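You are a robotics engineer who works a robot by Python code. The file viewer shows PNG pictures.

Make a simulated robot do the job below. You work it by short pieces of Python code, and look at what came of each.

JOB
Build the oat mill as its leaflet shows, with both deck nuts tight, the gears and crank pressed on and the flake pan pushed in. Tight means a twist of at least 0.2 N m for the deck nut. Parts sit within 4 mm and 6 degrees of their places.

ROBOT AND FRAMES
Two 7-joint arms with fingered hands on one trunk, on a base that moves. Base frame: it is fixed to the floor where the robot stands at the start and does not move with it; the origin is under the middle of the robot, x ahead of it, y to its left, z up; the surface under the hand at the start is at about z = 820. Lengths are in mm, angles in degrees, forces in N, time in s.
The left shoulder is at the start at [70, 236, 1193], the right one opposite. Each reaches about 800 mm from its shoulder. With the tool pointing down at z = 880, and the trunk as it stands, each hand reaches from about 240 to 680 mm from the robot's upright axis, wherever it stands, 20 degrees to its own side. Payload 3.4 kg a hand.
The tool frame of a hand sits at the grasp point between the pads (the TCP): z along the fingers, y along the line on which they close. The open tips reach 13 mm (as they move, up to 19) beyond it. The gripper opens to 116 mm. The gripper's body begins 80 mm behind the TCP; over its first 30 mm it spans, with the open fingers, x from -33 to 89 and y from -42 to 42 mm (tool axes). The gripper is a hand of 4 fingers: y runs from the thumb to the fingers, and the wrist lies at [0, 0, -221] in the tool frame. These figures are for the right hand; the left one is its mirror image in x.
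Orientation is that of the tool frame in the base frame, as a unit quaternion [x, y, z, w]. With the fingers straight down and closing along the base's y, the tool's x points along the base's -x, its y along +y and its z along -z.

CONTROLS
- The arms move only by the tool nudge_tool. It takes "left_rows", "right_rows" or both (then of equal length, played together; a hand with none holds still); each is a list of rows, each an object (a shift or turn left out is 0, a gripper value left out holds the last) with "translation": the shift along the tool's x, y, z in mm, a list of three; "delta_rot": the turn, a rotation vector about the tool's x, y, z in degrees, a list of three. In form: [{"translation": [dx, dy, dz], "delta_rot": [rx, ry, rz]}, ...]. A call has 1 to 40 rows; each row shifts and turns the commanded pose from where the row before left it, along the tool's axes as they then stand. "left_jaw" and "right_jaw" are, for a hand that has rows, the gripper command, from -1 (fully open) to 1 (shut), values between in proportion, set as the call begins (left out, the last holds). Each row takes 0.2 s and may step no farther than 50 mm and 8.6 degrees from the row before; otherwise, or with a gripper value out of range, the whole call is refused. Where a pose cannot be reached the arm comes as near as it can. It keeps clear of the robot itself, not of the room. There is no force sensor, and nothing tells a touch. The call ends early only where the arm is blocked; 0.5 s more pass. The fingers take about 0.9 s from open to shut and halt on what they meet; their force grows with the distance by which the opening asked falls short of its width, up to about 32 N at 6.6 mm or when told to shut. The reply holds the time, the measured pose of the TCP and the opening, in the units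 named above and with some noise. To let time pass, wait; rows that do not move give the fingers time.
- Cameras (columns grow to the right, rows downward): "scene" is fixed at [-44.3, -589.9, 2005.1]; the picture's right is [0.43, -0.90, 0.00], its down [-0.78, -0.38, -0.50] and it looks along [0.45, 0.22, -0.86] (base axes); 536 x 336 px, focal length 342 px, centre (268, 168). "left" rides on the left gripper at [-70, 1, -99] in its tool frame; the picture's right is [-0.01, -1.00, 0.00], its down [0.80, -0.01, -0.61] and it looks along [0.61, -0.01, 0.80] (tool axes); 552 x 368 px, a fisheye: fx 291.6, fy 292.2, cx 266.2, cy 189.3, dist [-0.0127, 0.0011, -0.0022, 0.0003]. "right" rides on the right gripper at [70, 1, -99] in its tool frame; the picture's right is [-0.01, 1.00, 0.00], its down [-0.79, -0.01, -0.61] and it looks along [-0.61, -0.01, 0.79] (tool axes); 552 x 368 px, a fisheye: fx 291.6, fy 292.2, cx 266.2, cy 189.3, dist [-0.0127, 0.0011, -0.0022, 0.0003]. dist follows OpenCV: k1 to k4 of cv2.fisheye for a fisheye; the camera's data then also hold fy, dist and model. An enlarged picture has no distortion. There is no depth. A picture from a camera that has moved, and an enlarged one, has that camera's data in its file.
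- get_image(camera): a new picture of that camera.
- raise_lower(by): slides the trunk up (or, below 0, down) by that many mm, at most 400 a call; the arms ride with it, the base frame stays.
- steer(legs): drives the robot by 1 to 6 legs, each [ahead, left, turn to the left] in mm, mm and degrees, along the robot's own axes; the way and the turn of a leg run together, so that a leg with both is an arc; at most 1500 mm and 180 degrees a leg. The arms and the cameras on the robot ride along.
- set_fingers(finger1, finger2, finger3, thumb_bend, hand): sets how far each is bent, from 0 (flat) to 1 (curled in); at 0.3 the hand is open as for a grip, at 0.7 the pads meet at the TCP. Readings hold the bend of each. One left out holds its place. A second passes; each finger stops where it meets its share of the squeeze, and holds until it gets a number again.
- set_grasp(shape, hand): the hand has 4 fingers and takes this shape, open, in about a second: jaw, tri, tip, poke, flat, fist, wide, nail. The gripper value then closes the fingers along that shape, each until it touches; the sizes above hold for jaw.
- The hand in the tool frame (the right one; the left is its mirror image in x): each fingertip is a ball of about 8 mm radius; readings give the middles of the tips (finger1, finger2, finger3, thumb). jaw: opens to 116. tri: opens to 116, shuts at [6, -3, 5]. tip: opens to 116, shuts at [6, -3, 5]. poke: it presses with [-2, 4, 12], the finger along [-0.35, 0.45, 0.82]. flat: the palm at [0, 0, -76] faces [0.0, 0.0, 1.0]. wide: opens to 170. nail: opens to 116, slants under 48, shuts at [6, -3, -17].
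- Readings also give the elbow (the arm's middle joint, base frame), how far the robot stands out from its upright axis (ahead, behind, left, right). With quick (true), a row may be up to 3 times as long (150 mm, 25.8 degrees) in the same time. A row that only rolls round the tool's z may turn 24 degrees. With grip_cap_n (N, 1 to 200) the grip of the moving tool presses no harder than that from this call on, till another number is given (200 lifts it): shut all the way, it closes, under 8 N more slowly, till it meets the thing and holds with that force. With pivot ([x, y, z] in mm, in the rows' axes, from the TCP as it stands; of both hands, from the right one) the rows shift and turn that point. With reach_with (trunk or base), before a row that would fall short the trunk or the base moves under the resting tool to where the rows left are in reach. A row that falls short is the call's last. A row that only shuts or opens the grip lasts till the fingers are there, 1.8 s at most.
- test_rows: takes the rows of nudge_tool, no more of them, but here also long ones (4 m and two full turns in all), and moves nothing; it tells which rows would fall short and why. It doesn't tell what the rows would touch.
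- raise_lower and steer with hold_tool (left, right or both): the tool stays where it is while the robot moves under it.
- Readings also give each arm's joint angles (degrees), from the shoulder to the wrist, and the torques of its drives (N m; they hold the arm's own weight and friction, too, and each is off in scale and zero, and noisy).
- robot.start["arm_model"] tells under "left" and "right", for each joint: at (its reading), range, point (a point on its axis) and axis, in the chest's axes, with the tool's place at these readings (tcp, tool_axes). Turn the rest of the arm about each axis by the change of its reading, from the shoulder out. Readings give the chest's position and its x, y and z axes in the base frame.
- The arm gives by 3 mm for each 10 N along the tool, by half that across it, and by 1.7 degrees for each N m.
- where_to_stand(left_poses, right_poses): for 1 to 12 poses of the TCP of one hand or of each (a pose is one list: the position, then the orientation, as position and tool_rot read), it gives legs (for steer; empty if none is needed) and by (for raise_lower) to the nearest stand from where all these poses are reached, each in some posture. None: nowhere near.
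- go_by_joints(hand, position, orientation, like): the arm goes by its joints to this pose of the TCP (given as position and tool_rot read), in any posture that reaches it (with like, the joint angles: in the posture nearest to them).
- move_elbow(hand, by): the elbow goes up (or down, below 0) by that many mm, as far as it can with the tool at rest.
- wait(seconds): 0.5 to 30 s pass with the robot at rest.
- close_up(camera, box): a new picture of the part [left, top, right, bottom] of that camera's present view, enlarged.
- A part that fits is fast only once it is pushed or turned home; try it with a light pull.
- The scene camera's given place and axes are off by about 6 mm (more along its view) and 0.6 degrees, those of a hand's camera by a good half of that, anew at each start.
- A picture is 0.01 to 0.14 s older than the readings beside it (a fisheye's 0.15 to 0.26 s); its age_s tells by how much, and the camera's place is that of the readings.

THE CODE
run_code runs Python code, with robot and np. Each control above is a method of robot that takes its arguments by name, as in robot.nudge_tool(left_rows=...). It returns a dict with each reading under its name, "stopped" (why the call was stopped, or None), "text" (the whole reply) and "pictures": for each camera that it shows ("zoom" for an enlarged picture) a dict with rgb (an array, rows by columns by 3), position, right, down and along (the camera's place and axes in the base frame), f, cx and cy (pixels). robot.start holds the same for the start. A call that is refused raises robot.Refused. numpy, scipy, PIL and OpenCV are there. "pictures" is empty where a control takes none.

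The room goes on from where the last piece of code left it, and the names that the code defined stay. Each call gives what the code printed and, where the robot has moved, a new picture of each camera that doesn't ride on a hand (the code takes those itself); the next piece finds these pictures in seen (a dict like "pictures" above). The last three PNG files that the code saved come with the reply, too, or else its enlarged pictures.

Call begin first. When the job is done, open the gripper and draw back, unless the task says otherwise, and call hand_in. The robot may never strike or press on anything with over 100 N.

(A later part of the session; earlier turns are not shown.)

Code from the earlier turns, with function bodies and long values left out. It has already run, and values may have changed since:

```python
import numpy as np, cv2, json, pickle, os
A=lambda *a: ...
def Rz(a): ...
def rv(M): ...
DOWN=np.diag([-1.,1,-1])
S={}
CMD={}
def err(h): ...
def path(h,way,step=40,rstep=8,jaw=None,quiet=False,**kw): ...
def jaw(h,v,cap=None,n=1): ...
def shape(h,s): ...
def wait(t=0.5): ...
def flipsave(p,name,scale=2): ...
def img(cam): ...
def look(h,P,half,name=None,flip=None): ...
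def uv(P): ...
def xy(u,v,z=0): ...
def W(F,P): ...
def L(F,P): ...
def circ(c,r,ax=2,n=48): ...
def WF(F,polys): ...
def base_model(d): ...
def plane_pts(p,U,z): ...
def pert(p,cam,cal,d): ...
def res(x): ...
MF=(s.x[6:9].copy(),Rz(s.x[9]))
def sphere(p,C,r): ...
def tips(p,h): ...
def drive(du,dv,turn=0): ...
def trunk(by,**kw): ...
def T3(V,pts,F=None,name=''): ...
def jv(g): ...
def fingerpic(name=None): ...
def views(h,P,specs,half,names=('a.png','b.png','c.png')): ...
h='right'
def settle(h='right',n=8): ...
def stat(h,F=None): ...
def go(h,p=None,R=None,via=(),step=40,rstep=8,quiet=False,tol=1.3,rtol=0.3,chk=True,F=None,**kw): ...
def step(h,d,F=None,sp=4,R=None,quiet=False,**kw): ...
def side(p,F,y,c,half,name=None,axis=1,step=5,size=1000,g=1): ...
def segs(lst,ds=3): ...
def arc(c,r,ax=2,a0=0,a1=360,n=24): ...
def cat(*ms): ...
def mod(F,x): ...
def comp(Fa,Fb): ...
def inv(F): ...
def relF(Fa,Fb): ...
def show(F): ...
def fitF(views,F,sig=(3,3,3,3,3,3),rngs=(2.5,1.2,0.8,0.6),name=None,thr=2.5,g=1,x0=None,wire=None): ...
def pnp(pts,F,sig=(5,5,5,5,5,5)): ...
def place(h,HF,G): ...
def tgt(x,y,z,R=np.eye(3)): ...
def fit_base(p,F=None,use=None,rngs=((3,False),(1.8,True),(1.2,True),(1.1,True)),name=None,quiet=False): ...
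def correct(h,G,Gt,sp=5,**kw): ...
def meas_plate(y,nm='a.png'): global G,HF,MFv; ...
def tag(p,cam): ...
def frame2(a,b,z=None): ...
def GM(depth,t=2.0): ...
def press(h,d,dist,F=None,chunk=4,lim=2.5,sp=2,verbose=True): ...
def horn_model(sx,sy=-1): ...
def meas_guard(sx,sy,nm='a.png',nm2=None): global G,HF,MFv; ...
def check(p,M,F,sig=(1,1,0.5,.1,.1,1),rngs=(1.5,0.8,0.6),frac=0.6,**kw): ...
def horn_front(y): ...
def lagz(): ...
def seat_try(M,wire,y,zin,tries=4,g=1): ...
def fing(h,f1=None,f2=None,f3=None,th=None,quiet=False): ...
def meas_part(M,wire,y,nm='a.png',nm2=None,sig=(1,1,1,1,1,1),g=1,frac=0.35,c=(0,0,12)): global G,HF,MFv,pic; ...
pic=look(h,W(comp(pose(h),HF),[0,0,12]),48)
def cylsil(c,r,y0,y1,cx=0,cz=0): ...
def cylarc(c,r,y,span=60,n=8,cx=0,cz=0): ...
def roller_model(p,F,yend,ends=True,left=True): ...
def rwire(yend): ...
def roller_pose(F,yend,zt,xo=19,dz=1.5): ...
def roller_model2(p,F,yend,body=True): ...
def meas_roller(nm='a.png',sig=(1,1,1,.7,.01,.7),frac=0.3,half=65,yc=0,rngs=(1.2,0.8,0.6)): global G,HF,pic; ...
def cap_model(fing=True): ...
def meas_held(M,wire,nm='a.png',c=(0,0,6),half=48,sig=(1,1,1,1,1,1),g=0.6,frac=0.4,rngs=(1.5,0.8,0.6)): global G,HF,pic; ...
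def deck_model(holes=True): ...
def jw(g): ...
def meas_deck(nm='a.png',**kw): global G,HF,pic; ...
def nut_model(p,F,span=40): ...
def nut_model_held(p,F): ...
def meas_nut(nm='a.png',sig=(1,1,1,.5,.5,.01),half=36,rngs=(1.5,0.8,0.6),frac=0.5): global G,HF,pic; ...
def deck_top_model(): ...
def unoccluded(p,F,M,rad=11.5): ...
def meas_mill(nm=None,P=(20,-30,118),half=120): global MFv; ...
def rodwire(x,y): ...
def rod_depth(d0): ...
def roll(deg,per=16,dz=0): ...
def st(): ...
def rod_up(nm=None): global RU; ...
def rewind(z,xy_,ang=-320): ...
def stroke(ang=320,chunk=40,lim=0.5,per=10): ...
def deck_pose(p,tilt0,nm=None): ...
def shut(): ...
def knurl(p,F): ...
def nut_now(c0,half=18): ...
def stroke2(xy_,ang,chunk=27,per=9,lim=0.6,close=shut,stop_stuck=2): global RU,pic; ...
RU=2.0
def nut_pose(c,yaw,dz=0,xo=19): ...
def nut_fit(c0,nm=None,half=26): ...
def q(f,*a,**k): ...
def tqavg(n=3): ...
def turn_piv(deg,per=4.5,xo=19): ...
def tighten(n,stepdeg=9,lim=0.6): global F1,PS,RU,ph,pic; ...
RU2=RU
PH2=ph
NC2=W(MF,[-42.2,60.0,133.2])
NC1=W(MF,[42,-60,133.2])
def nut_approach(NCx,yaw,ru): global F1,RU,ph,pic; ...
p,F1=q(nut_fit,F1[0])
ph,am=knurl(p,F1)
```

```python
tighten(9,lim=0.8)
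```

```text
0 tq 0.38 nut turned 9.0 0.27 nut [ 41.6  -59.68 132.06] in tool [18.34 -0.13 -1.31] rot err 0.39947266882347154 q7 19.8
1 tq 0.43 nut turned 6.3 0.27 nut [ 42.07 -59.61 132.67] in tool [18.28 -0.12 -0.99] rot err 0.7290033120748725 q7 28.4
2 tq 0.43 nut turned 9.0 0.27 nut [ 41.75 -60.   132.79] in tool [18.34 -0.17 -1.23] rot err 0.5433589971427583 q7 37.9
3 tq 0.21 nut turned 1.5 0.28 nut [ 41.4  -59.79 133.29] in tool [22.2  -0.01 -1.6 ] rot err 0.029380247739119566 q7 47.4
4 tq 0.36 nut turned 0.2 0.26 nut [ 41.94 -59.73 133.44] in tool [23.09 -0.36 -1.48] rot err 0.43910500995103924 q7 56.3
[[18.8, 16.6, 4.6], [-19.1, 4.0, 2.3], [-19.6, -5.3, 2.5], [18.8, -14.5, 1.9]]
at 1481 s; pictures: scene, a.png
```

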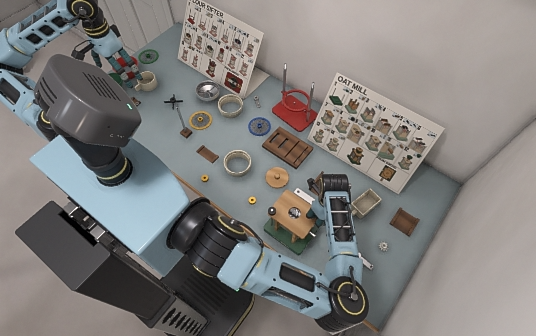

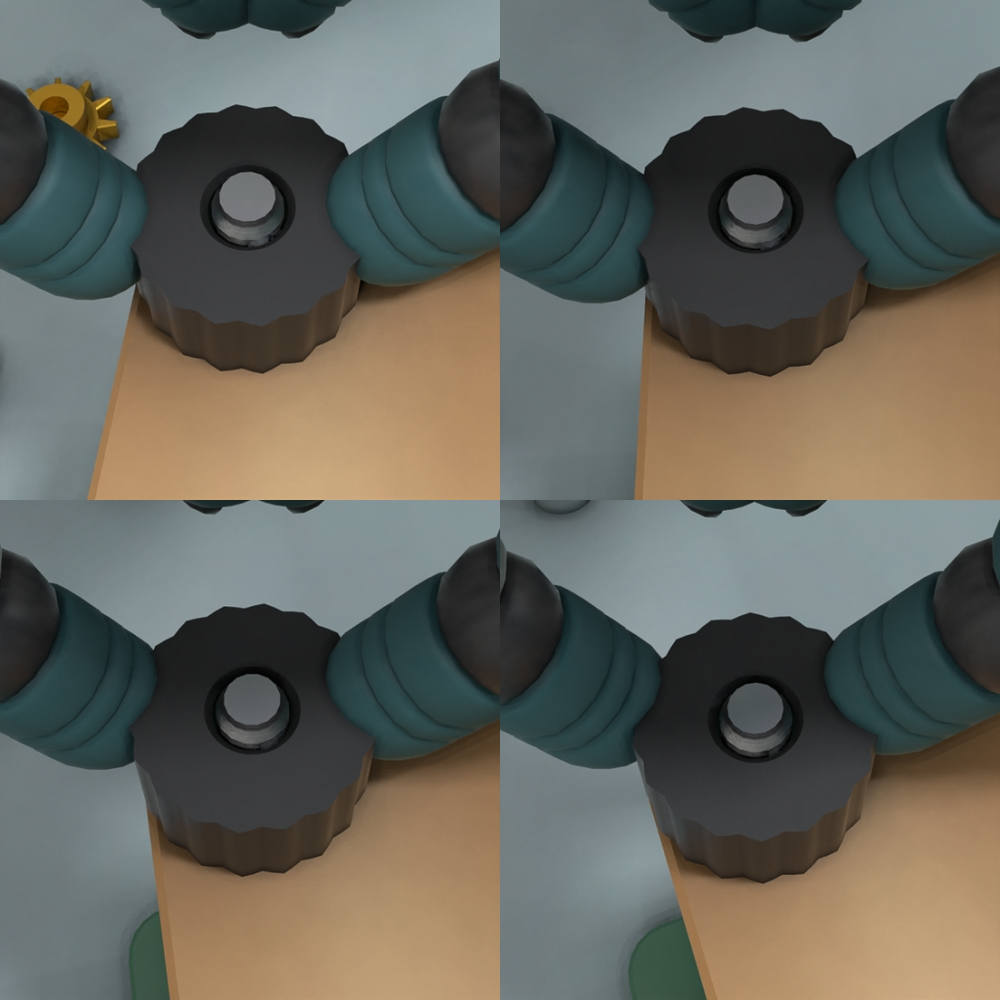

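```python
RU1=RU; PH1=ph; print(RU1,PH1)
jaw(h,jv(43)); wait(0.5); st()
step(h,A(0,0,45),MF,12)
go(h,*nut_pose(NC1,25,55))
for s in ['tip','tri']:
    shape(h,s); print(s,S['right_fingertips'],S['right_bend'])
    jaw(h,jv(43)); print(S['right_bend'])
    shut(); wait(1); print(S['right_fingertips'],S['right_bend'],S['right_finger_gap'])
    flipsave(img(h),'a.png' if s=='tip' else 'b.png')
```

```text
2.518937794197344 13.044233962158728
right gap 43.0 tips [[19.0, 29.3, 4.2], [-18.4, 28.7, 4.1], [-19.2, -29.9, 3.5], [19.1, -28.7, 3.9]]
at [ 30.8  -79.4  131.91] err [-4.7  -1.44  0.41] rot [ 0.06 -0.1   0.18] q7 56.6 tq7 0.17 gap 43.9
right at [ 31.45 -80.08 178.11] err [-4.05 -2.13  1.61] rot [ 0.07 -0.09  0.18] gap 43.9
right at [ 527.15 -451.77 1038.9 ] err [-1.25 -0.21  0.51] rot [-0.21 -0.14 -0.06] gap 43.9 q [ 43  66 -53 113  71 -90 -75] elb [ 275. -629. 1269.]
tip [[19.8, 65.8, 5.0], [-18.6, 65.2, 4.7], [-19.2, -65.2, 4.8], [19.0, -64.9, 5.4]] [0.31, 0.31, 0.31, 0.31]
right gap 41.5 tips [[19.9, 29.4, 4.1], [-19.0, 29.3, 5.0], [-19.0, -29.0, 4.8], [18.9, -29.3, 4.8]]
[0.55, 0.55, 0.55, 0.56]
[[19.2, 5.8, 5.0], [-18.8, 6.2, 3.4], [-18.8, -3.0, 4.8], [19.0, -2.4, 3.0]] [0.71, 0.71, 0.72, 0.7] 0.0
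tri [[19.0, 60.2, 7.2], [-18.5, 56.3, 8.7], [-18.5, -59.7, 6.9], [19.4, -58.5, 6.8]] [0.34, 0.36, 0.34, 0.31]
right gap 41.8 tips [[19.1, 29.5, 5.3], [-19.0, 29.1, 5.2], [-19.0, -29.2, 4.0], [19.0, -28.4, 4.5]]
[0.56, 0.56, 0.55, 0.55]
[[19.3, 6.4, 4.6], [-18.4, 3.1, 4.6], [-18.9, -5.4, 4.0], [18.2, -3.2, 3.3]] [0.71, 0.72, 0.71, 0.7] 0.0
at 1503 s; pictures: scene, a.png, b.png
```

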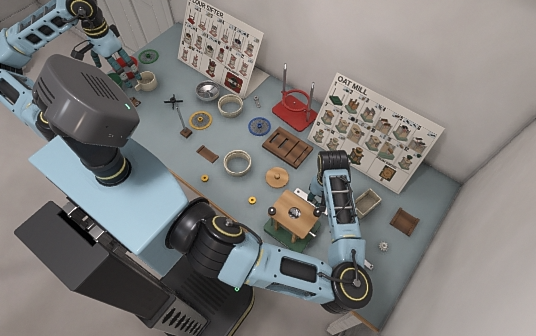

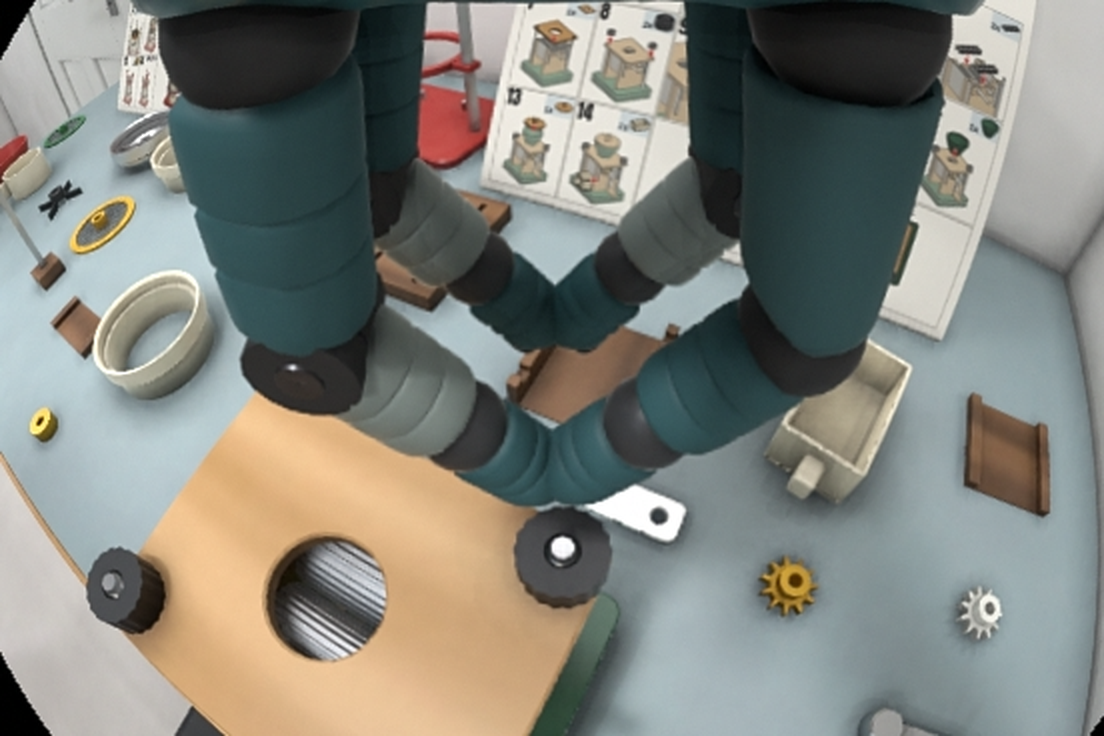

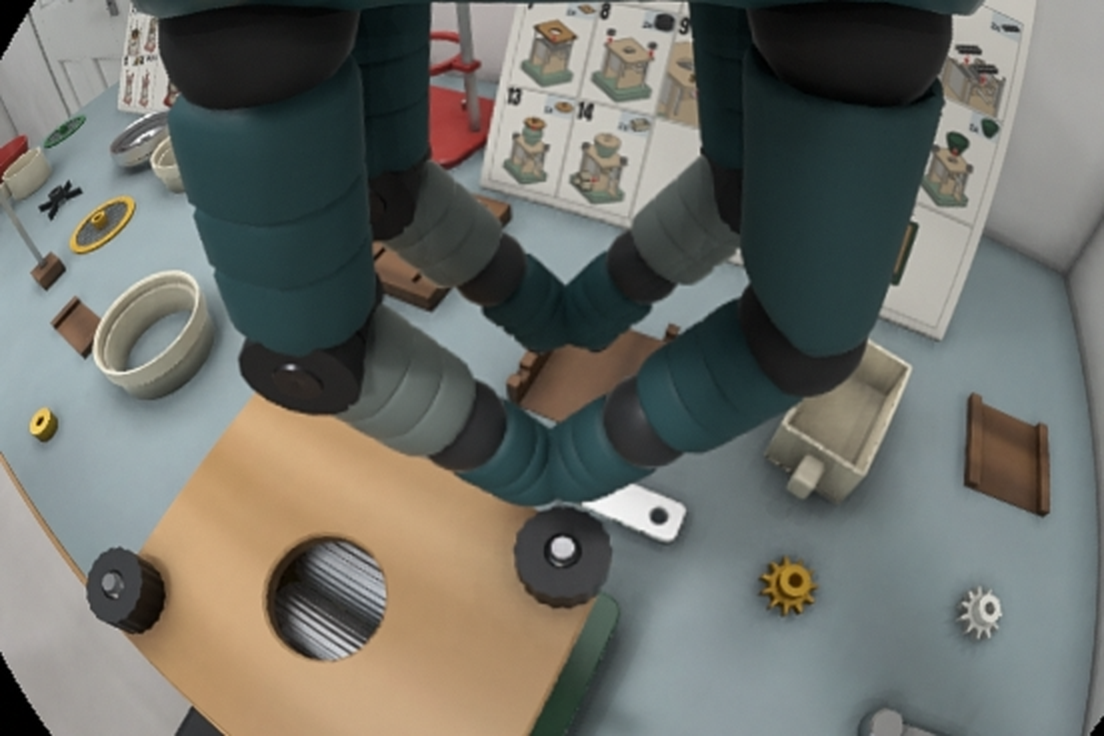

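```python
shape(h,'jaw'); jaw(h,jv(43))
nut_approach(NC1,25,RU1-0.1)
print('rest torque',tqavg(4))
fing(h,f1=0.60,th=0.60,f2=0.5,f3=0.5)
fing(h,f1=0.8,th=0.8); wait(1); print(S['right_fingertips'],S['right_bend']); st()
p,F1=q(nut_fit,F1[0],'b.png'); ph,am=knurl(p,F1); print(L(MF,F1[0]),L(p['tool'],F1[0]),ph)
```

```text
right gap 41.6 tips [[18.7, 30.6, 5.2], [-19.0, 28.9, 5.2], [-19.0, -29.0, 4.6], [19.3, -28.8, 4.7]]
fit [ 0.04 -0.04  0.02 -0.   -0.    0.  ] sd [0.12 0.08 0.33 0.01 0.01 0.01] inl 82 / 84
nut [ 42.04 -60.04 133.22]
in tool [19.22  0.55  0.27]
in tool [20.03 -0.29 -0.94]
in tool [19.06  0.46 -1.47]
fit [-0.02  0.01  0.08  0.   -0.   -0.  ] sd [0.12 0.09 0.27 0.01 0.01 0.01] inl 82 / 84
in tool [19.08  0.48 -1.55] 13.492629781341694 0.2701214598569975
at [ 58.72 -51.81 132.41] err [0.7  0.49 2.44] rot [-0.11 -0.01 -0.06] q7 -76.0 tq7 0.17 gap 41.8
rest torque 0.14500000000000002
right bend [0.59, 0.5, 0.5, 0.61] tips [[18.8, 24.5, 3.7], [-18.8, 36.1, 4.5], [-19.2, -35.9, 4.9], [19.0, -22.3, 5.1]] gap 31.4
right bend [0.59, 0.5, 0.5, 0.67] tips [[19.1, 23.5, 4.9], [-18.8, 36.1, 4.5], [-19.2, -35.9, 4.9], [18.9, -12.7, 5.0]] gap 21.5
[[19.1, 23.5, 4.9], [-18.8, 36.1, 4.5], [-19.2, -35.9, 4.9], [18.9, -12.7, 5.0]] [0.59, 0.5, 0.5, 0.67]
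at [ 61.6  -56.42 131.11] err [ 3.58 -4.12  1.14] rot [ 0.01 -0.11  0.17] q7 -76.6 tq7 0.31 gap 21.5
[ 42.31 -60.14 132.57] [19.5   4.73 -1.03] 13.426176883748996
at 1520 s; pictures: scene, a.png, b.png
```

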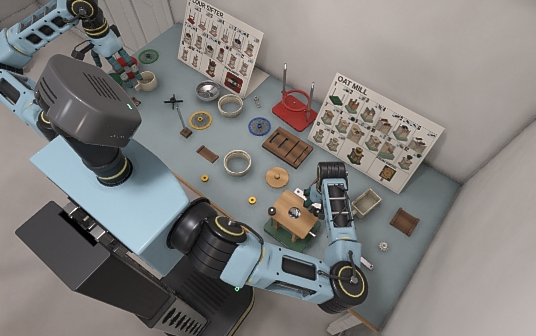

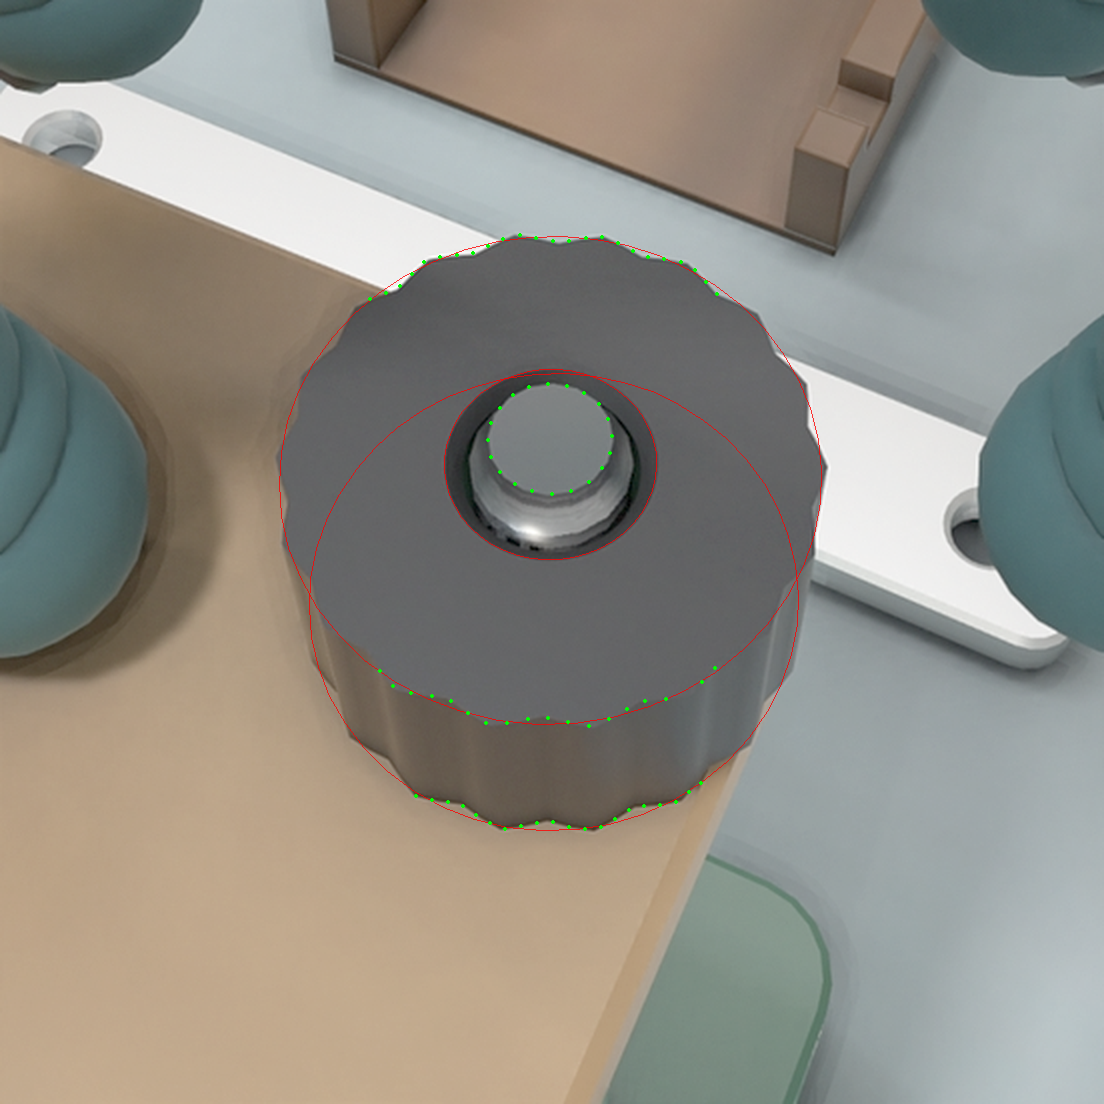

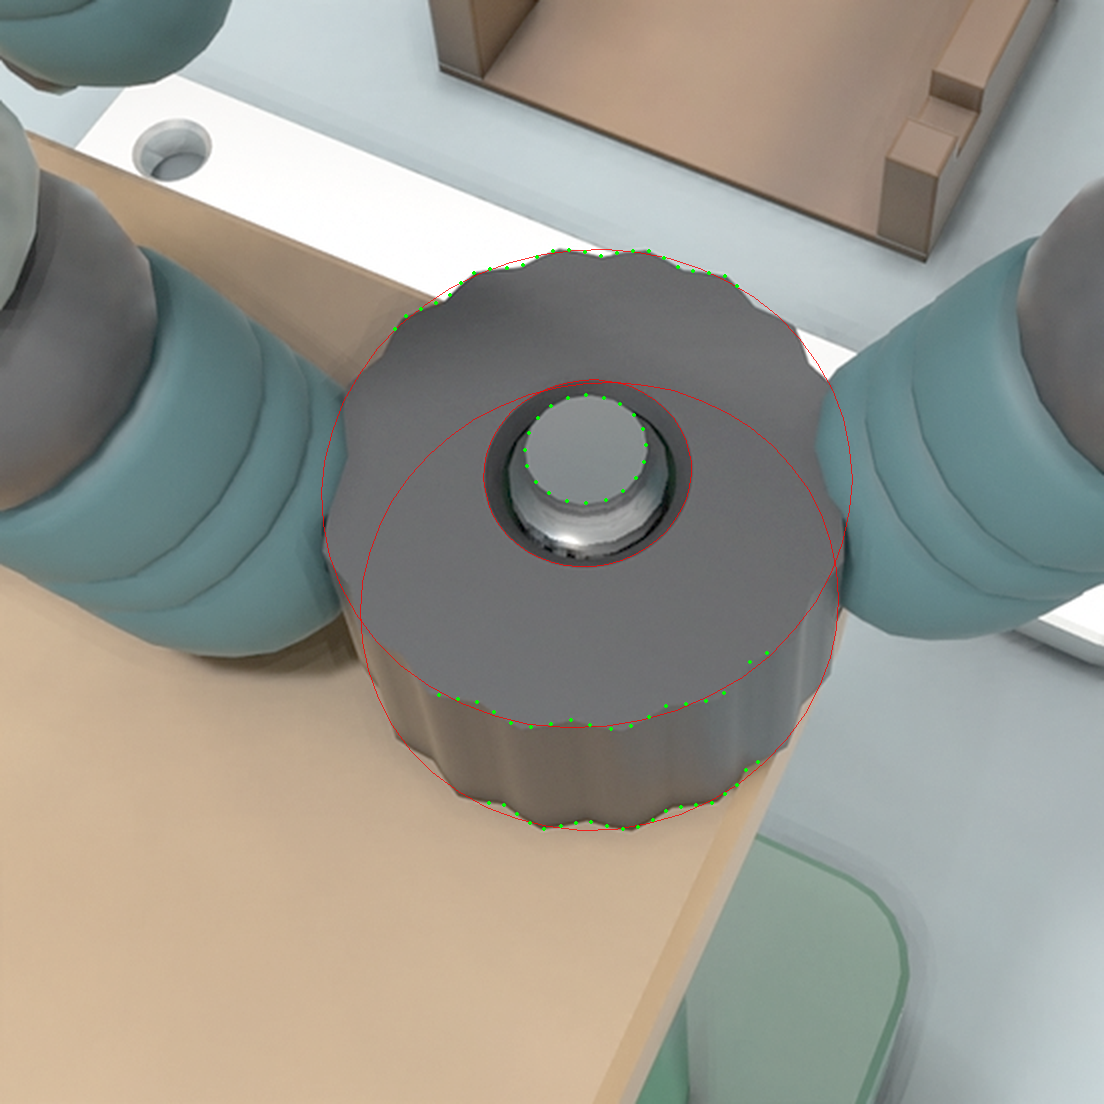

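```python
fing(h,f1=0.56,th=0.56,quiet=True); jaw(h,jv(43)); wait(0.5)
nut_approach(NC1,25,RU1-0.1)
shut(); wait(0.5); print(S['right_fingertips'],tqavg(2)); st()
p,F1=q(nut_fit,F1[0]); ph,am=knurl(p,F1); print(L(p['tool'],F1[0]),ph)
for i in range(8):
    turn_piv(2); tq=S[h+'_joint torques'][6]; tq2=tqavg(1)
    p,F1=q(nut_fit,F1[0]); ph2,am=knurl(p,F1); d=(ph-ph2+5)%20-5; ph=ph2; RU+=1.25*d/360
    T=S['right_fingertips']; t=L(p['tool'],F1[0])
    print(i,'tq',tq,tq2,'turned',round(d,1),'in tool',t,'rot err',round(err(h)[1][2],2),'pen',round(21-(T[0][1]-t[1]),1),round(21-(t[1]-T[3][1]),1),'far',T[1][1],T[2][1])
    if abs(t[0]-19)>3: break
```

```text
right gap 42.7 tips [[18.9, 28.6, 5.6], [-19.2, 30.1, 5.3], [-18.8, -30.2, 4.6], [19.7, -30.4, 4.7]]
fit [-1.01 -0.04  0.26 -0.   -0.   -0.  ] sd [0.12 0.09 0.34 0.01 0.01 0.01] inl 81 / 84
nut [ 40.99 -60.04 133.46]
in tool [17.39 -0.91 -1.04]
in tool [18.68  0.27 -1.53]
fit [ 0.02  0.   -0.05  0.   -0.    0.  ] sd [0.12 0.09 0.27 0.01 0.01 0.01] inl 83 / 84
in tool [18.67  0.26 -1.47] 13.389134864672375 0.2694579236506525
at [ 58.03 -51.44 130.71] err [-2.02  0.73 -0.82] rot [ 0.1   0.13 -0.41] q7 -75.5 tq7 0.15 gap 42.8
[[18.7, 18.8, 3.9], [-19.5, 4.5, 3.4], [-19.0, -4.3, 3.0], [18.2, -17.1, 3.8]] 0.24
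at [ 58.03 -51.95 130.41] err [-2.02  0.22 -1.12] rot [ 0.21  0.14 -0.28] q7 -75.8 tq7 0.25 gap 15.2
[18.44  0.7  -1.88] 13.390082440642503
0 tq 0.16 0.17 turned -0.0 in tool [19.18  0.38 -1.4 ] rot err -0.36 pen 3.0 2.7 far 4.5 -4.3
1 tq 0.16 0.17 turned -0.0 in tool [18.92  0.3  -1.19] rot err -0.32 pen 2.9 2.8 far 4.5 -4.3
2 tq 0.2 0.14 turned -0.1 in tool [18.68  0.32 -1.61] rot err -0.04 pen 2.9 2.1 far 4.5 -4.3
3 tq 0.2 0.21 turned 0.0 in tool [18.65  0.45 -1.31] rot err -0.11 pen 3.0 4.2 far 4.5 -4.3
4 tq 0.31 0.28 turned -0.0 in tool [18.47  0.39 -1.11] rot err -0.17 pen 3.0 4.2 far 4.5 -4.3
5 tq 0.3 0.3 turned 0.2 in tool [18.54  0.36 -1.31] rot err 0.11 pen 3.0 4.2 far 4.5 -4.3
6 tq 0.36 0.34 turned 0.1 in tool [18.28  0.14 -1.32] rot err 0.04 pen 2.7 4.5 far 4.5 -4.3
7 tq 0.36 0.34 turned 0.1 in tool [18.03  0.29 -1.49] rot err 0.33 pen 2.9 4.3 far 4.5 -4.3
at 1545 s; pictures: scene, a.png
```

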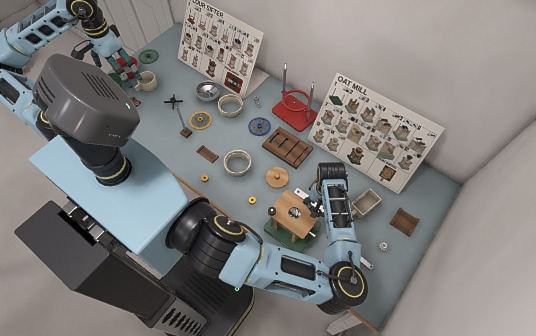

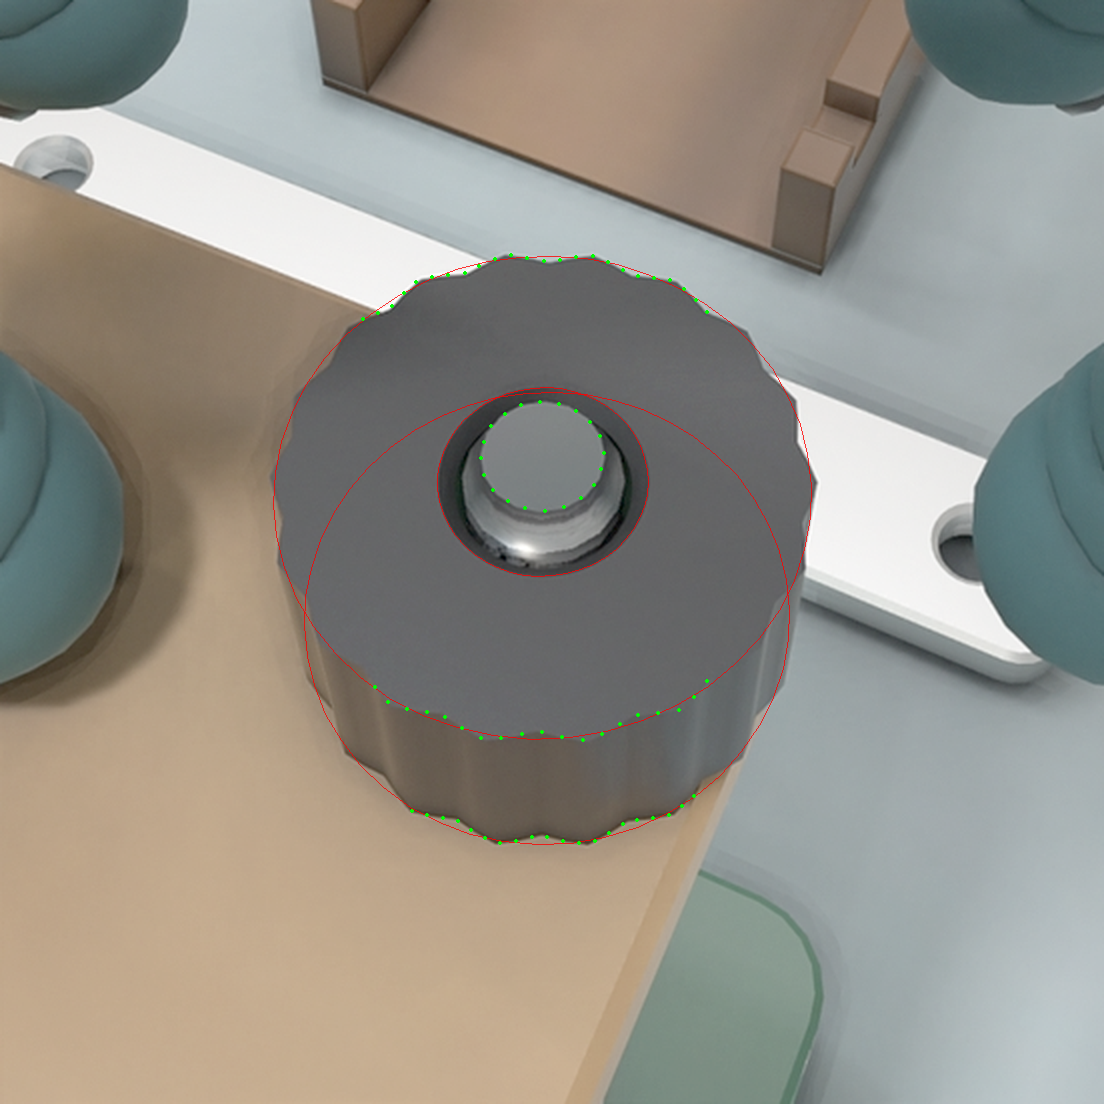

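```python
def probe(n,deg=2,lim=3,per=4.5):
    global F1,ph,RU,pic
    tot=0
    for i in range(n):
        turn_piv(deg,per=per); tq=S[h+'_joint torques'][6]
        p,F1=q(nut_fit,F1[0]); pic=p; ph2,am=knurl(p,F1); d=(ph-ph2+5)%20-5; ph=ph2; RU+=1.25*d/360; tot+=d
        T=S['right_fingertips']; t=L(p['tool'],F1[0])
        print(i,'tq',tq,'turned',round(d,1),'in tool',t,'rot err',round(err(h)[1][2],2),'pen',round(21-(T[0][1]-t[1]),1),round(21-(t[1]-T[3][1]),1),'x',T[0][0],T[3][0],'z',T[0][2],T[3][2])
        if abs(t[0]-19)>lim: break
    print('total',round(tot,1),'phase',ph)
probe(12)
flipsave(pic,'a.png',1)
```

```text
0 tq 0.41 turned 0.1 in tool [18.18  0.25 -1.21] rot err 0.03 pen 2.9 3.8 x 18.6 19.1 z 4.2 4.2
1 tq 0.43 turned 0.0 in tool [18.34  0.27 -1.3 ] rot err 0.31 pen 2.9 4.0 x 18.6 18.1 z 4.2 4.3
2 tq 0.47 turned 0.1 in tool [18.49  0.22 -1.09] rot err 0.13 pen 2.8 4.1 x 18.6 18.1 z 4.2 4.3
3 tq 0.48 turned -0.1 in tool [18.24  0.26 -0.96] rot err 0.29 pen 2.9 3.7 x 18.6 19.3 z 4.2 3.6
4 tq 0.6 turned 0.4 in tool [18.32  0.26 -1.05] rot err 0.44 pen 2.9 3.7 x 18.6 19.3 z 4.2 3.6
5 tq 0.55 turned 2.9 in tool [18.55  0.22 -1.35] rot err 0.61 pen 2.8 3.8 x 18.6 19.3 z 4.2 3.6
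6 tq 0.56 turned 0.4 in tool [18.5   0.1  -1.12] rot err 0.63 pen 2.7 2.9 x 18.6 19.1 z 4.2 3.8
7 tq 0.64 turned 2.4 in tool [18.52  0.16 -1.06] rot err 0.31 pen 2.8 2.8 x 18.6 19.1 z 4.2 3.8
8 tq 0.66 turned 1.3 in tool [18.7   0.15 -1.37] rot err 0.58 pen 2.8 2.8 x 18.6 19.1 z 4.2 3.8
9 tq 0.61 turned 1.5 in tool [18.5   0.2  -1.08] rot err 0.83 pen 2.8 4.0 x 18.6 19.3 z 4.2 3.4
10 tq 0.58 turned 2.0 in tool [18.29  0.23 -1.1 ] rot err 0.72 pen 2.8 4.0 x 18.6 19.3 z 4.2 3.4
11 tq 0.62 turned 1.0 in tool [18.12  0.25 -1.1 ] rot err 0.85 pen 2.9 2.5 x 18.6 18.8 z 4.2 2.8
total 12.1 phase 0.9753180205761252
at 1556 s; pictures: scene, a.png
```

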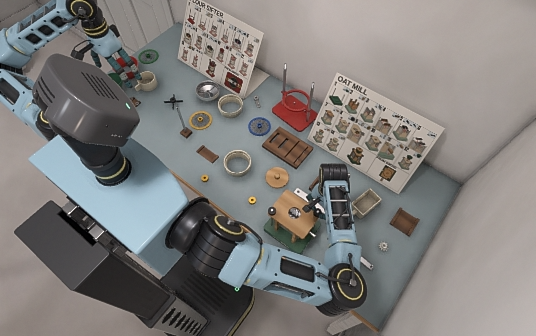

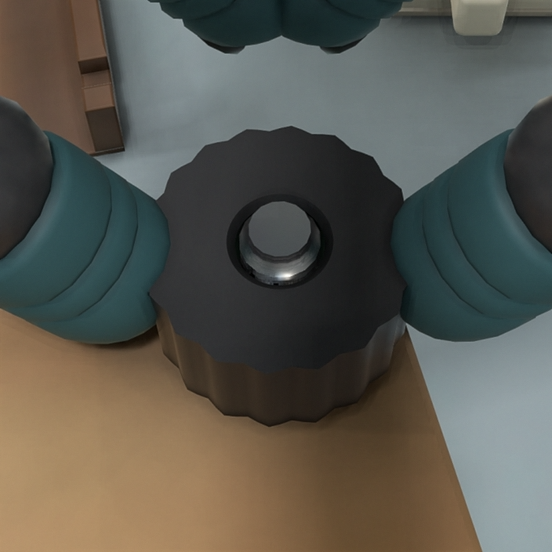

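```python
RU1=RU
jaw(h,jv(43)); wait(0.5); st(); print('rest',tqavg(3))
p,F1=q(nut_fit,F1[0]); PH1=knurl(p,F1); print(PH1,L(MF,F1[0]))
step(h,A(0,0,35),MF,12)
go(h,*nut_pose(NC2,25,40))
nut_approach(NC2,25,RU2); print('rest',tqavg(3))
```

```text
right gap 42.7 tips [[19.5, 30.4, 4.3], [-18.8, 30.0, 4.4], [-18.9, -28.8, 3.8], [17.8, -29.6, 4.8]]
at [ 59.36 -64.85 131.31] err [-1.83  0.27 -0.22] rot [-0.2   0.16 -0.32] q7 -37.9 tq7 0.16 gap 42.9
rest 0.14
(np.float64(1.4551168981039089), np.float64(0.2657086472808975)) [ 41.64 -59.79 132.54]
right at [ 60.37 -63.82 167.71] err [-0.81  1.29  1.18] rot [-0.23  0.12 -0.32] gap 42.9
right at [ 443.82 -331.98 1024.1 ] err [0.43 0.15 0.71] rot [ 0.03 -0.23 -0.06] gap 42.9 q [ 40  56 -60 131  60 -96 -49] elb [ 297. -603. 1228.]
fit [-0.54  0.1  -0.28  0.   -0.    0.  ] sd [0.12 0.08 0.33 0.01 0.01 0.01] inl 84 / 84
nut [-42.74  60.1  132.92]
in tool [18.59 -0.61 -0.38]
fit [-0.02 -0.01  0.07  0.   -0.   -0.  ] sd [0.13 0.08 0.27 0.01 0.01 0.01] inl 83 / 84
in tool [18.61 -0.61 -0.45] 8.964775245424 0.2672530623811536
at [-25.45  68.1  133.61] err [ 0.07 -0.03  1.91] rot [ 0.03 -0.23 -0.06] q7 -50.4 tq7 0.13 gap 42.9
rest 0.16
at 1571 s; pictures: scene, a.png
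```

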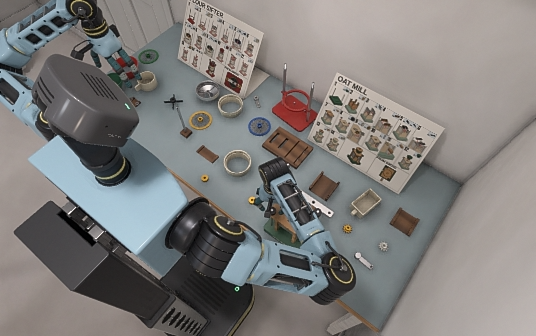

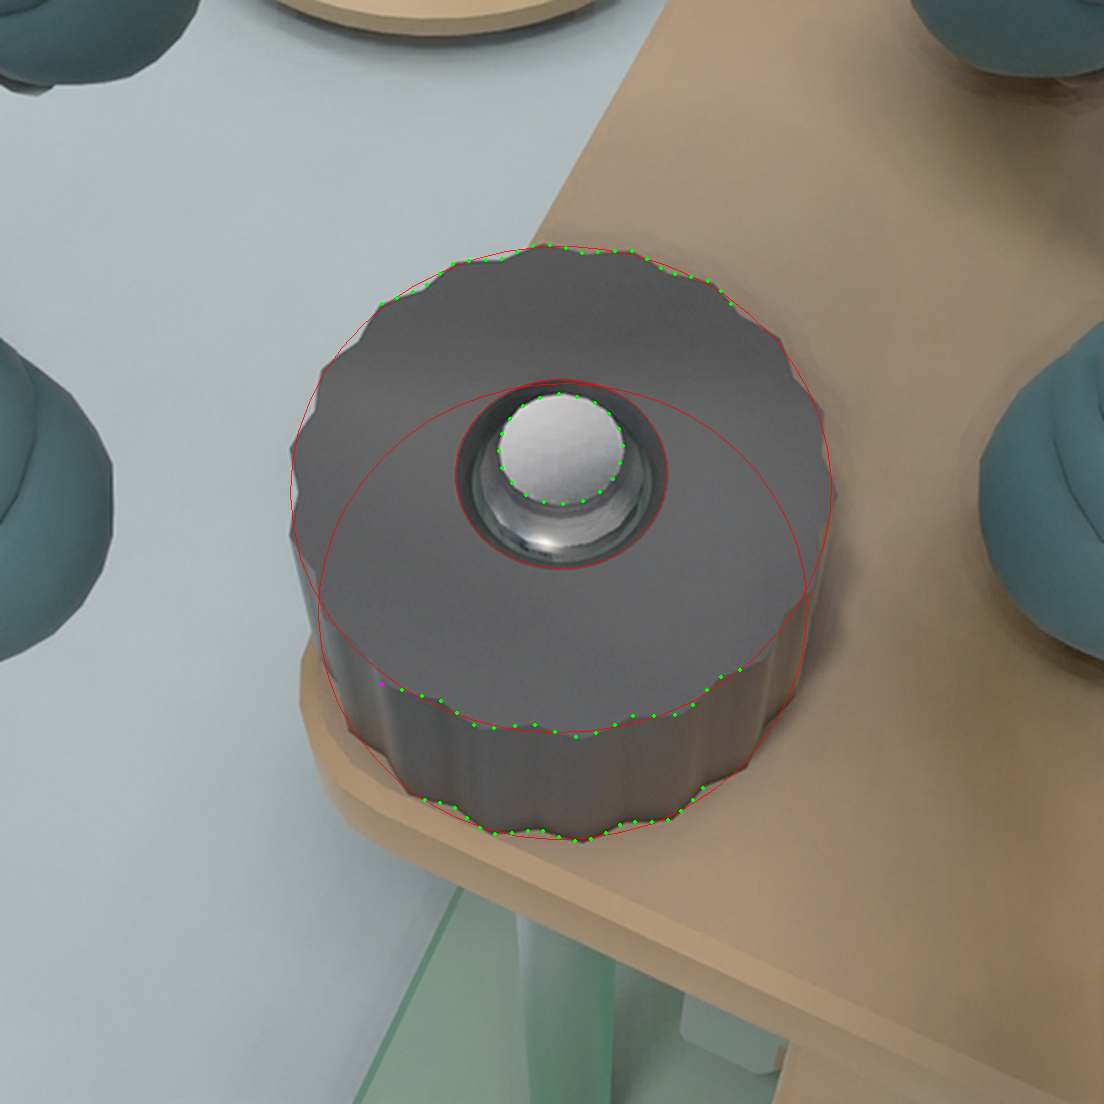

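```python
path(h,[(CMD[h][0]+A(0,0,-1.5),None)],quiet=True)
shut(); wait(0.5); print(S['right_fingertips'],tqavg(2)); st()
p,F1=q(nut_fit,F1[0]); ph,am=knurl(p,F1); print(L(p['tool'],F1[0]),ph)
probe(18)
flipsave(pic,'a.png',1)
```

```text
[[19.0, 17.9, 4.3], [-18.4, 2.5, 4.0], [-19.5, -6.2, 2.6], [18.3, -18.0, 2.9]] 0.245
at [-24.82  67.   130.81] err [ 0.7  -1.13  0.61] rot [ 0.03 -0.23 -0.06] q7 -50.7 tq7 0.25 gap 15.3
[18.83  0.3  -1.87] 8.788906486845356
0 tq 0.31 turned 0.0 in tool [18.68  0.34 -1.79] rot err 0.21 pen 3.4 2.7 x 19.0 18.3 z 4.3 2.9
1 tq 0.32 turned 0.8 in tool [18.96  0.3  -1.9 ] rot err 0.49 pen 3.4 2.7 x 19.0 18.3 z 4.3 2.9
2 tq 0.33 turned -0.7 in tool [19.68  0.28 -1.72] rot err 0.18 pen 3.4 2.7 x 19.0 18.3 z 4.3 2.9
3 tq 0.3 turned -0.0 in tool [20.28  0.2  -1.67] rot err 0.12 pen 3.3 2.8 x 19.0 18.3 z 4.3 2.9
4 tq 0.38 turned -0.1 in tool [20.62  0.08 -1.68] rot err 0.52 pen 3.2 2.9 x 19.0 18.3 z 4.3 2.9
5 tq 0.41 turned 0.2 in tool [20.96  0.23 -1.68] rot err 0.34 pen 3.3 2.8 x 19.0 18.3 z 4.3 2.9
6 tq 0.43 turned -0.1 in tool [22.14  0.15 -1.73] rot err 0.39 pen 4.5 3.5 x 19.0 18.9 z 4.2 3.0
total 0.1 phase 8.670158072146723
at 1581 s; pictures: scene, a.png
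```

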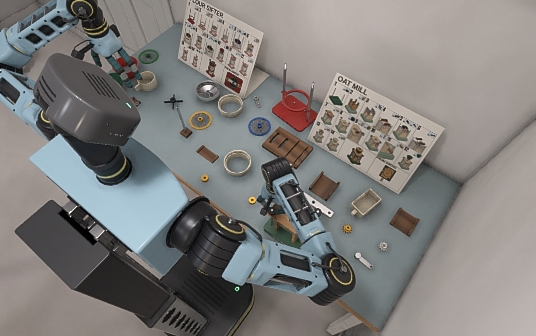

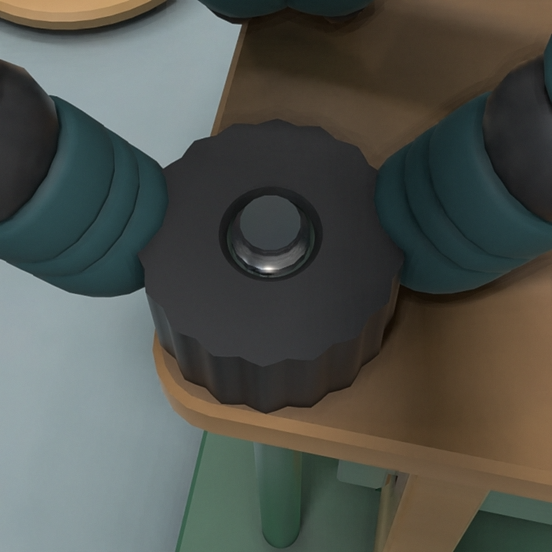

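```python
jaw(h,jv(43)); wait(0.5)
nut_approach(NC2,25,RU2)
p,F1=q(nut_fit,F1[0]); t=L(p['tool'],F1[0]); path(h,[(CMD[h][0]+CMD[h][1]@A(t[0]-17.8,0,0),None)],quiet=True)
shut(); wait(0.5); print(S['right_fingertips'],tqavg(2)); st()
p,F1=q(nut_fit,F1[0]); ph,am=knurl(p,F1); print(L(p['tool'],F1[0]),ph)
def probe2(n,deg=2,lim=3,x0=18.0,stop=12):
    global F1,ph,RU,pic
    tot=0; acc=0
    for i in range(n):
        turn_piv(deg); tq=S[h+'_joint torques'][6]
        p,F1=q(nut_fit,F1[0]); pic=p; ph2,am=knurl(p,F1); d=(ph-ph2+5)%20-5; ph=ph2; RU+=1.25*d/360; tot+=d
        T=S['right_fingertips']; t=L(p['tool'],F1[0]); e=err(h)[0]@CMD[h][1]
        print(i,'tq',tq,'turned',round(d,1),'in tool',t,'err',e,'rot err',round(err(h)[1][2],2),'pen',round(21-(T[0][1]-t[1]),1),round(21-(t[1]-T[3][1]),1))
        if abs(t[0]-19)>lim or tot>stop: break
        dx=np.clip(t[0]-x0,-1.2,1.2)
        if abs(dx)>0.4 and abs(acc+dx)<6:
            acc+=dx; path(h,[(CMD[h][0]+CMD[h][1]@A(dx,0,0),None)],quiet=True)
    print('total',round(tot,1),'phase',ph,'acc',acc)
probe2(22)
flipsave(pic,'a.png',1)
```

```text
right gap 44.6 tips [[19.2, 30.2, 4.1], [-19.2, 28.9, 5.6], [-19.4, -28.5, 4.2], [17.6, -28.8, 4.2]]
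fit [ 0.61 -0.34  0.5   0.   -0.    0.  ] sd [0.12 0.08 0.33 0.01 0.01 0.01] inl 84 / 84
nut [-41.59  59.66 133.7 ]
in tool [19.1   0.93  0.01]
in tool [19.06  0.17 -0.39]
fit [ 0.01 -0.02 -0.05  0.   -0.   -0.  ] sd [0.12 0.08 0.27 0.01 0.01 0.01] inl 84 / 84
in tool [19.06  0.15 -0.34] 8.784608656125265 0.26825216849695394
at [-25.3   67.82 132.41] err [-0.44 -0.67  1.92] rot [ 0.1   0.13 -0.17] q7 -50.7 tq7 0.13 gap 44.6
[[19.1, 18.0, 4.5], [-19.0, 4.0, 3.9], [-19.0, -6.8, 3.8], [18.2, -19.1, 3.9]] 0.26
at [-24.98  67.28 130.81] err [ 1.01 -0.69  0.32] rot [0.21 0.14 0.06] q7 -51.0 tq7 0.3 gap 16.2
[18.43  0.38 -1.04] 8.643223976305297
0 tq 0.38 turned 0.9 in tool [18.36  0.44 -1.06] err [-0.53 -0.96 -0.42] rot err 0.44 pen 3.4 3.6
1 tq 0.44 turned -0.2 in tool [18.36  0.33 -1.16] err [-0.32 -0.44 -1.22] rot err 0.6 pen 3.3 3.6
2 tq 0.34 turned 0.2 in tool [17.7   0.4  -1.29] err [ 2.12  0.05 -1.22] rot err 0.41 pen 3.4 2.5
3 tq 0.36 turned -0.4 in tool [16.73  0.25 -1.43] err [ 1.42  0.67 -1.02] rot err 0.46 pen 3.2 3.3
4 tq 0.33 turned -0.1 in tool [16.4   0.1  -1.34] err [ 2.88  0.76 -1.02] rot err 0.63 pen 3.1 3.0
5 tq 0.24 turned -0.5 in tool [16.95 -0.01 -0.97] err [ 4.84  0.29 -1.42] rot err 0.22 pen 3.0 3.1
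6 tq 0.18 turned 0.7 in tool [18.24  0.05 -1.27] err [ 3.7   0.37 -1.22] rot err 0.39 pen 3.1 3.0
7 tq 0.27 turned -0.6 in tool [18.75  0.04 -1.  ] err [ 2.63 -1.24 -1.22] rot err 0.21 pen 3.0 3.1
8 tq 0.29 turned 0.6 in tool [18.55  0.08 -0.9 ] err [ 3.06 -0.44 -1.62] rot err 0.49 pen 3.1 3.0
9 tq 0.34 turned 0.0 in tool [19.01 -0.2  -1.04] err [ 1.99 -0.01 -1.72] rot err 0.66 pen 3.7 3.3
10 tq 0.41 turned 0.6 in tool [18.85 -0.28 -1.1 ] err [ 0.67 -0.85 -0.92] rot err 0.59 pen 3.6 3.4
11 tq 0.46 turned -0.4 in tool [18.76 -0.41 -1.12] err [-0.1  -0.71 -0.82] rot err 0.52 pen 3.5 3.5
12 tq 0.51 turned 0.6 in tool [18.55 -0.44 -1.24] err [-0.31  0.68 -0.72] rot err 0.68 pen 3.5 3.5
13 tq 0.5 turned -1.0 in tool [18.29 -0.47 -1.3 ] err [-0.56  0.79 -0.92] rot err 0.72 pen 3.4 3.6
14 tq 0.57 turned 0.9 in tool [17.87 -0.34 -1.3 ] err [-0.79 -0.12 -1.42] rot err 0.75 pen 3.6 2.8
15 tq 0.51 turned 1.0 in tool [17.84 -0.33 -1.4 ] err [ 0.07  0.28 -0.92] rot err 0.79 pen 3.6 2.8
16 tq 0.59 turned 1.7 in tool [17.79 -0.29 -1.3 ] err [-1.13  1.4  -1.82] rot err 0.69 pen 3.6 2.8
17 tq 0.55 turned 1.5 in tool [17.86 -0.17 -1.32] err [-0.63  0.3  -2.22] rot err 0.94 pen 3.7 2.7
18 tq 0.18 turned 0.1 in tool [15.5  -0.17 -1.4 ] err [ 1.85  1.06 -1.12] rot err 0.24 pen 3.7 5.2
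total 5.6 phase 3.0865663451812186 acc 1.0310983512273908
at 1612 s; pictures: scene, a.png
```

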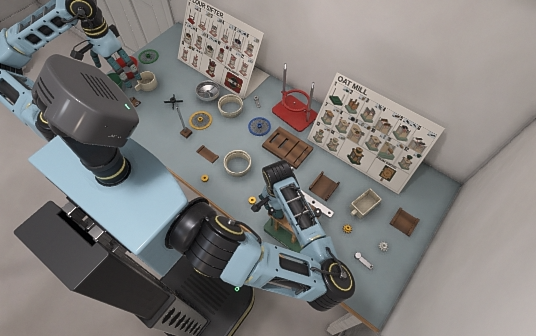

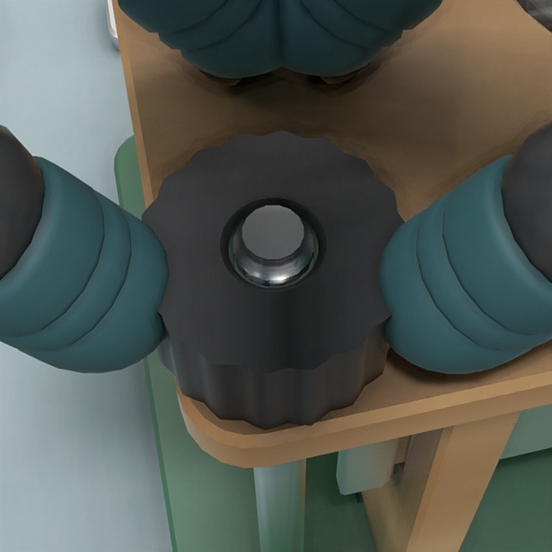

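```python
RU2=RU
jaw(h,jv(43)); wait(0.5); st(); print('rest',tqavg(3))
p,F1=q(nut_fit,F1[0]); PH2=knurl(p,F1); print(PH2,L(MF,F1[0]))
step(h,A(0,0,40),MF,12)
jaw(h,-1)
go(h,W(MF,[20,0,210]),MF[1]@DOWN)
p=look(h,W(MF,[0,0,118]),110); Dv=deck_pose(p,0,'a.png')
# leaflet steps 9-14 again
print(np.round(uv(W(MF,[0,0,0]))))
pl=look(h,xy(850,-430,900),230,'b.png')
```

```text
right gap 42.7 tips [[19.6, 29.5, 5.0], [-18.9, 29.2, 4.8], [-18.6, -28.6, 4.3], [19.0, -30.2, 4.1]]
at [-26.19  54.78 132.31] err [-0.36 -1.46  1.82] rot [0.38 0.15 0.02] q7 -15.5 tq7 0.16 gap 43.1
rest 0.14333333333333334
(np.float64(3.3201160135101855), np.float64(0.26542133975684706)) [-42.38  59.75 133.57]
right at [-25.73  57.01 171.91] err [0.1  0.78 1.42] rot [0.35 0.23 0.02] gap 43.1
right gap 115.7 tips [[19.2, 66.0, 5.4], [-19.1, 66.2, 4.4], [-18.6, -66.6, 5.4], [19.1, -65.7, 4.3]]
right at [ 488.17 -399.23 1059.9 ] err [-0.66  0.63 -0.29] rot [ 0.14  0.22 -0.09] gap 115.8 q [ 41  63 -50 124  70 -96 -38] elb [ 276. -622. 1256.]
fit [-0.04 -0.13 -0.87  0.13  0.05 -0.35] sd [0.03 0.08 0.09 0.14 0.14 0.04] inl 134 / 182
deck [ -0.04  -0.13 117.13] [ 0.13  0.05 -0.35]
[ 469. -400.  850.]
at 1621 s; pictures: scene, a.png, b.png
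```

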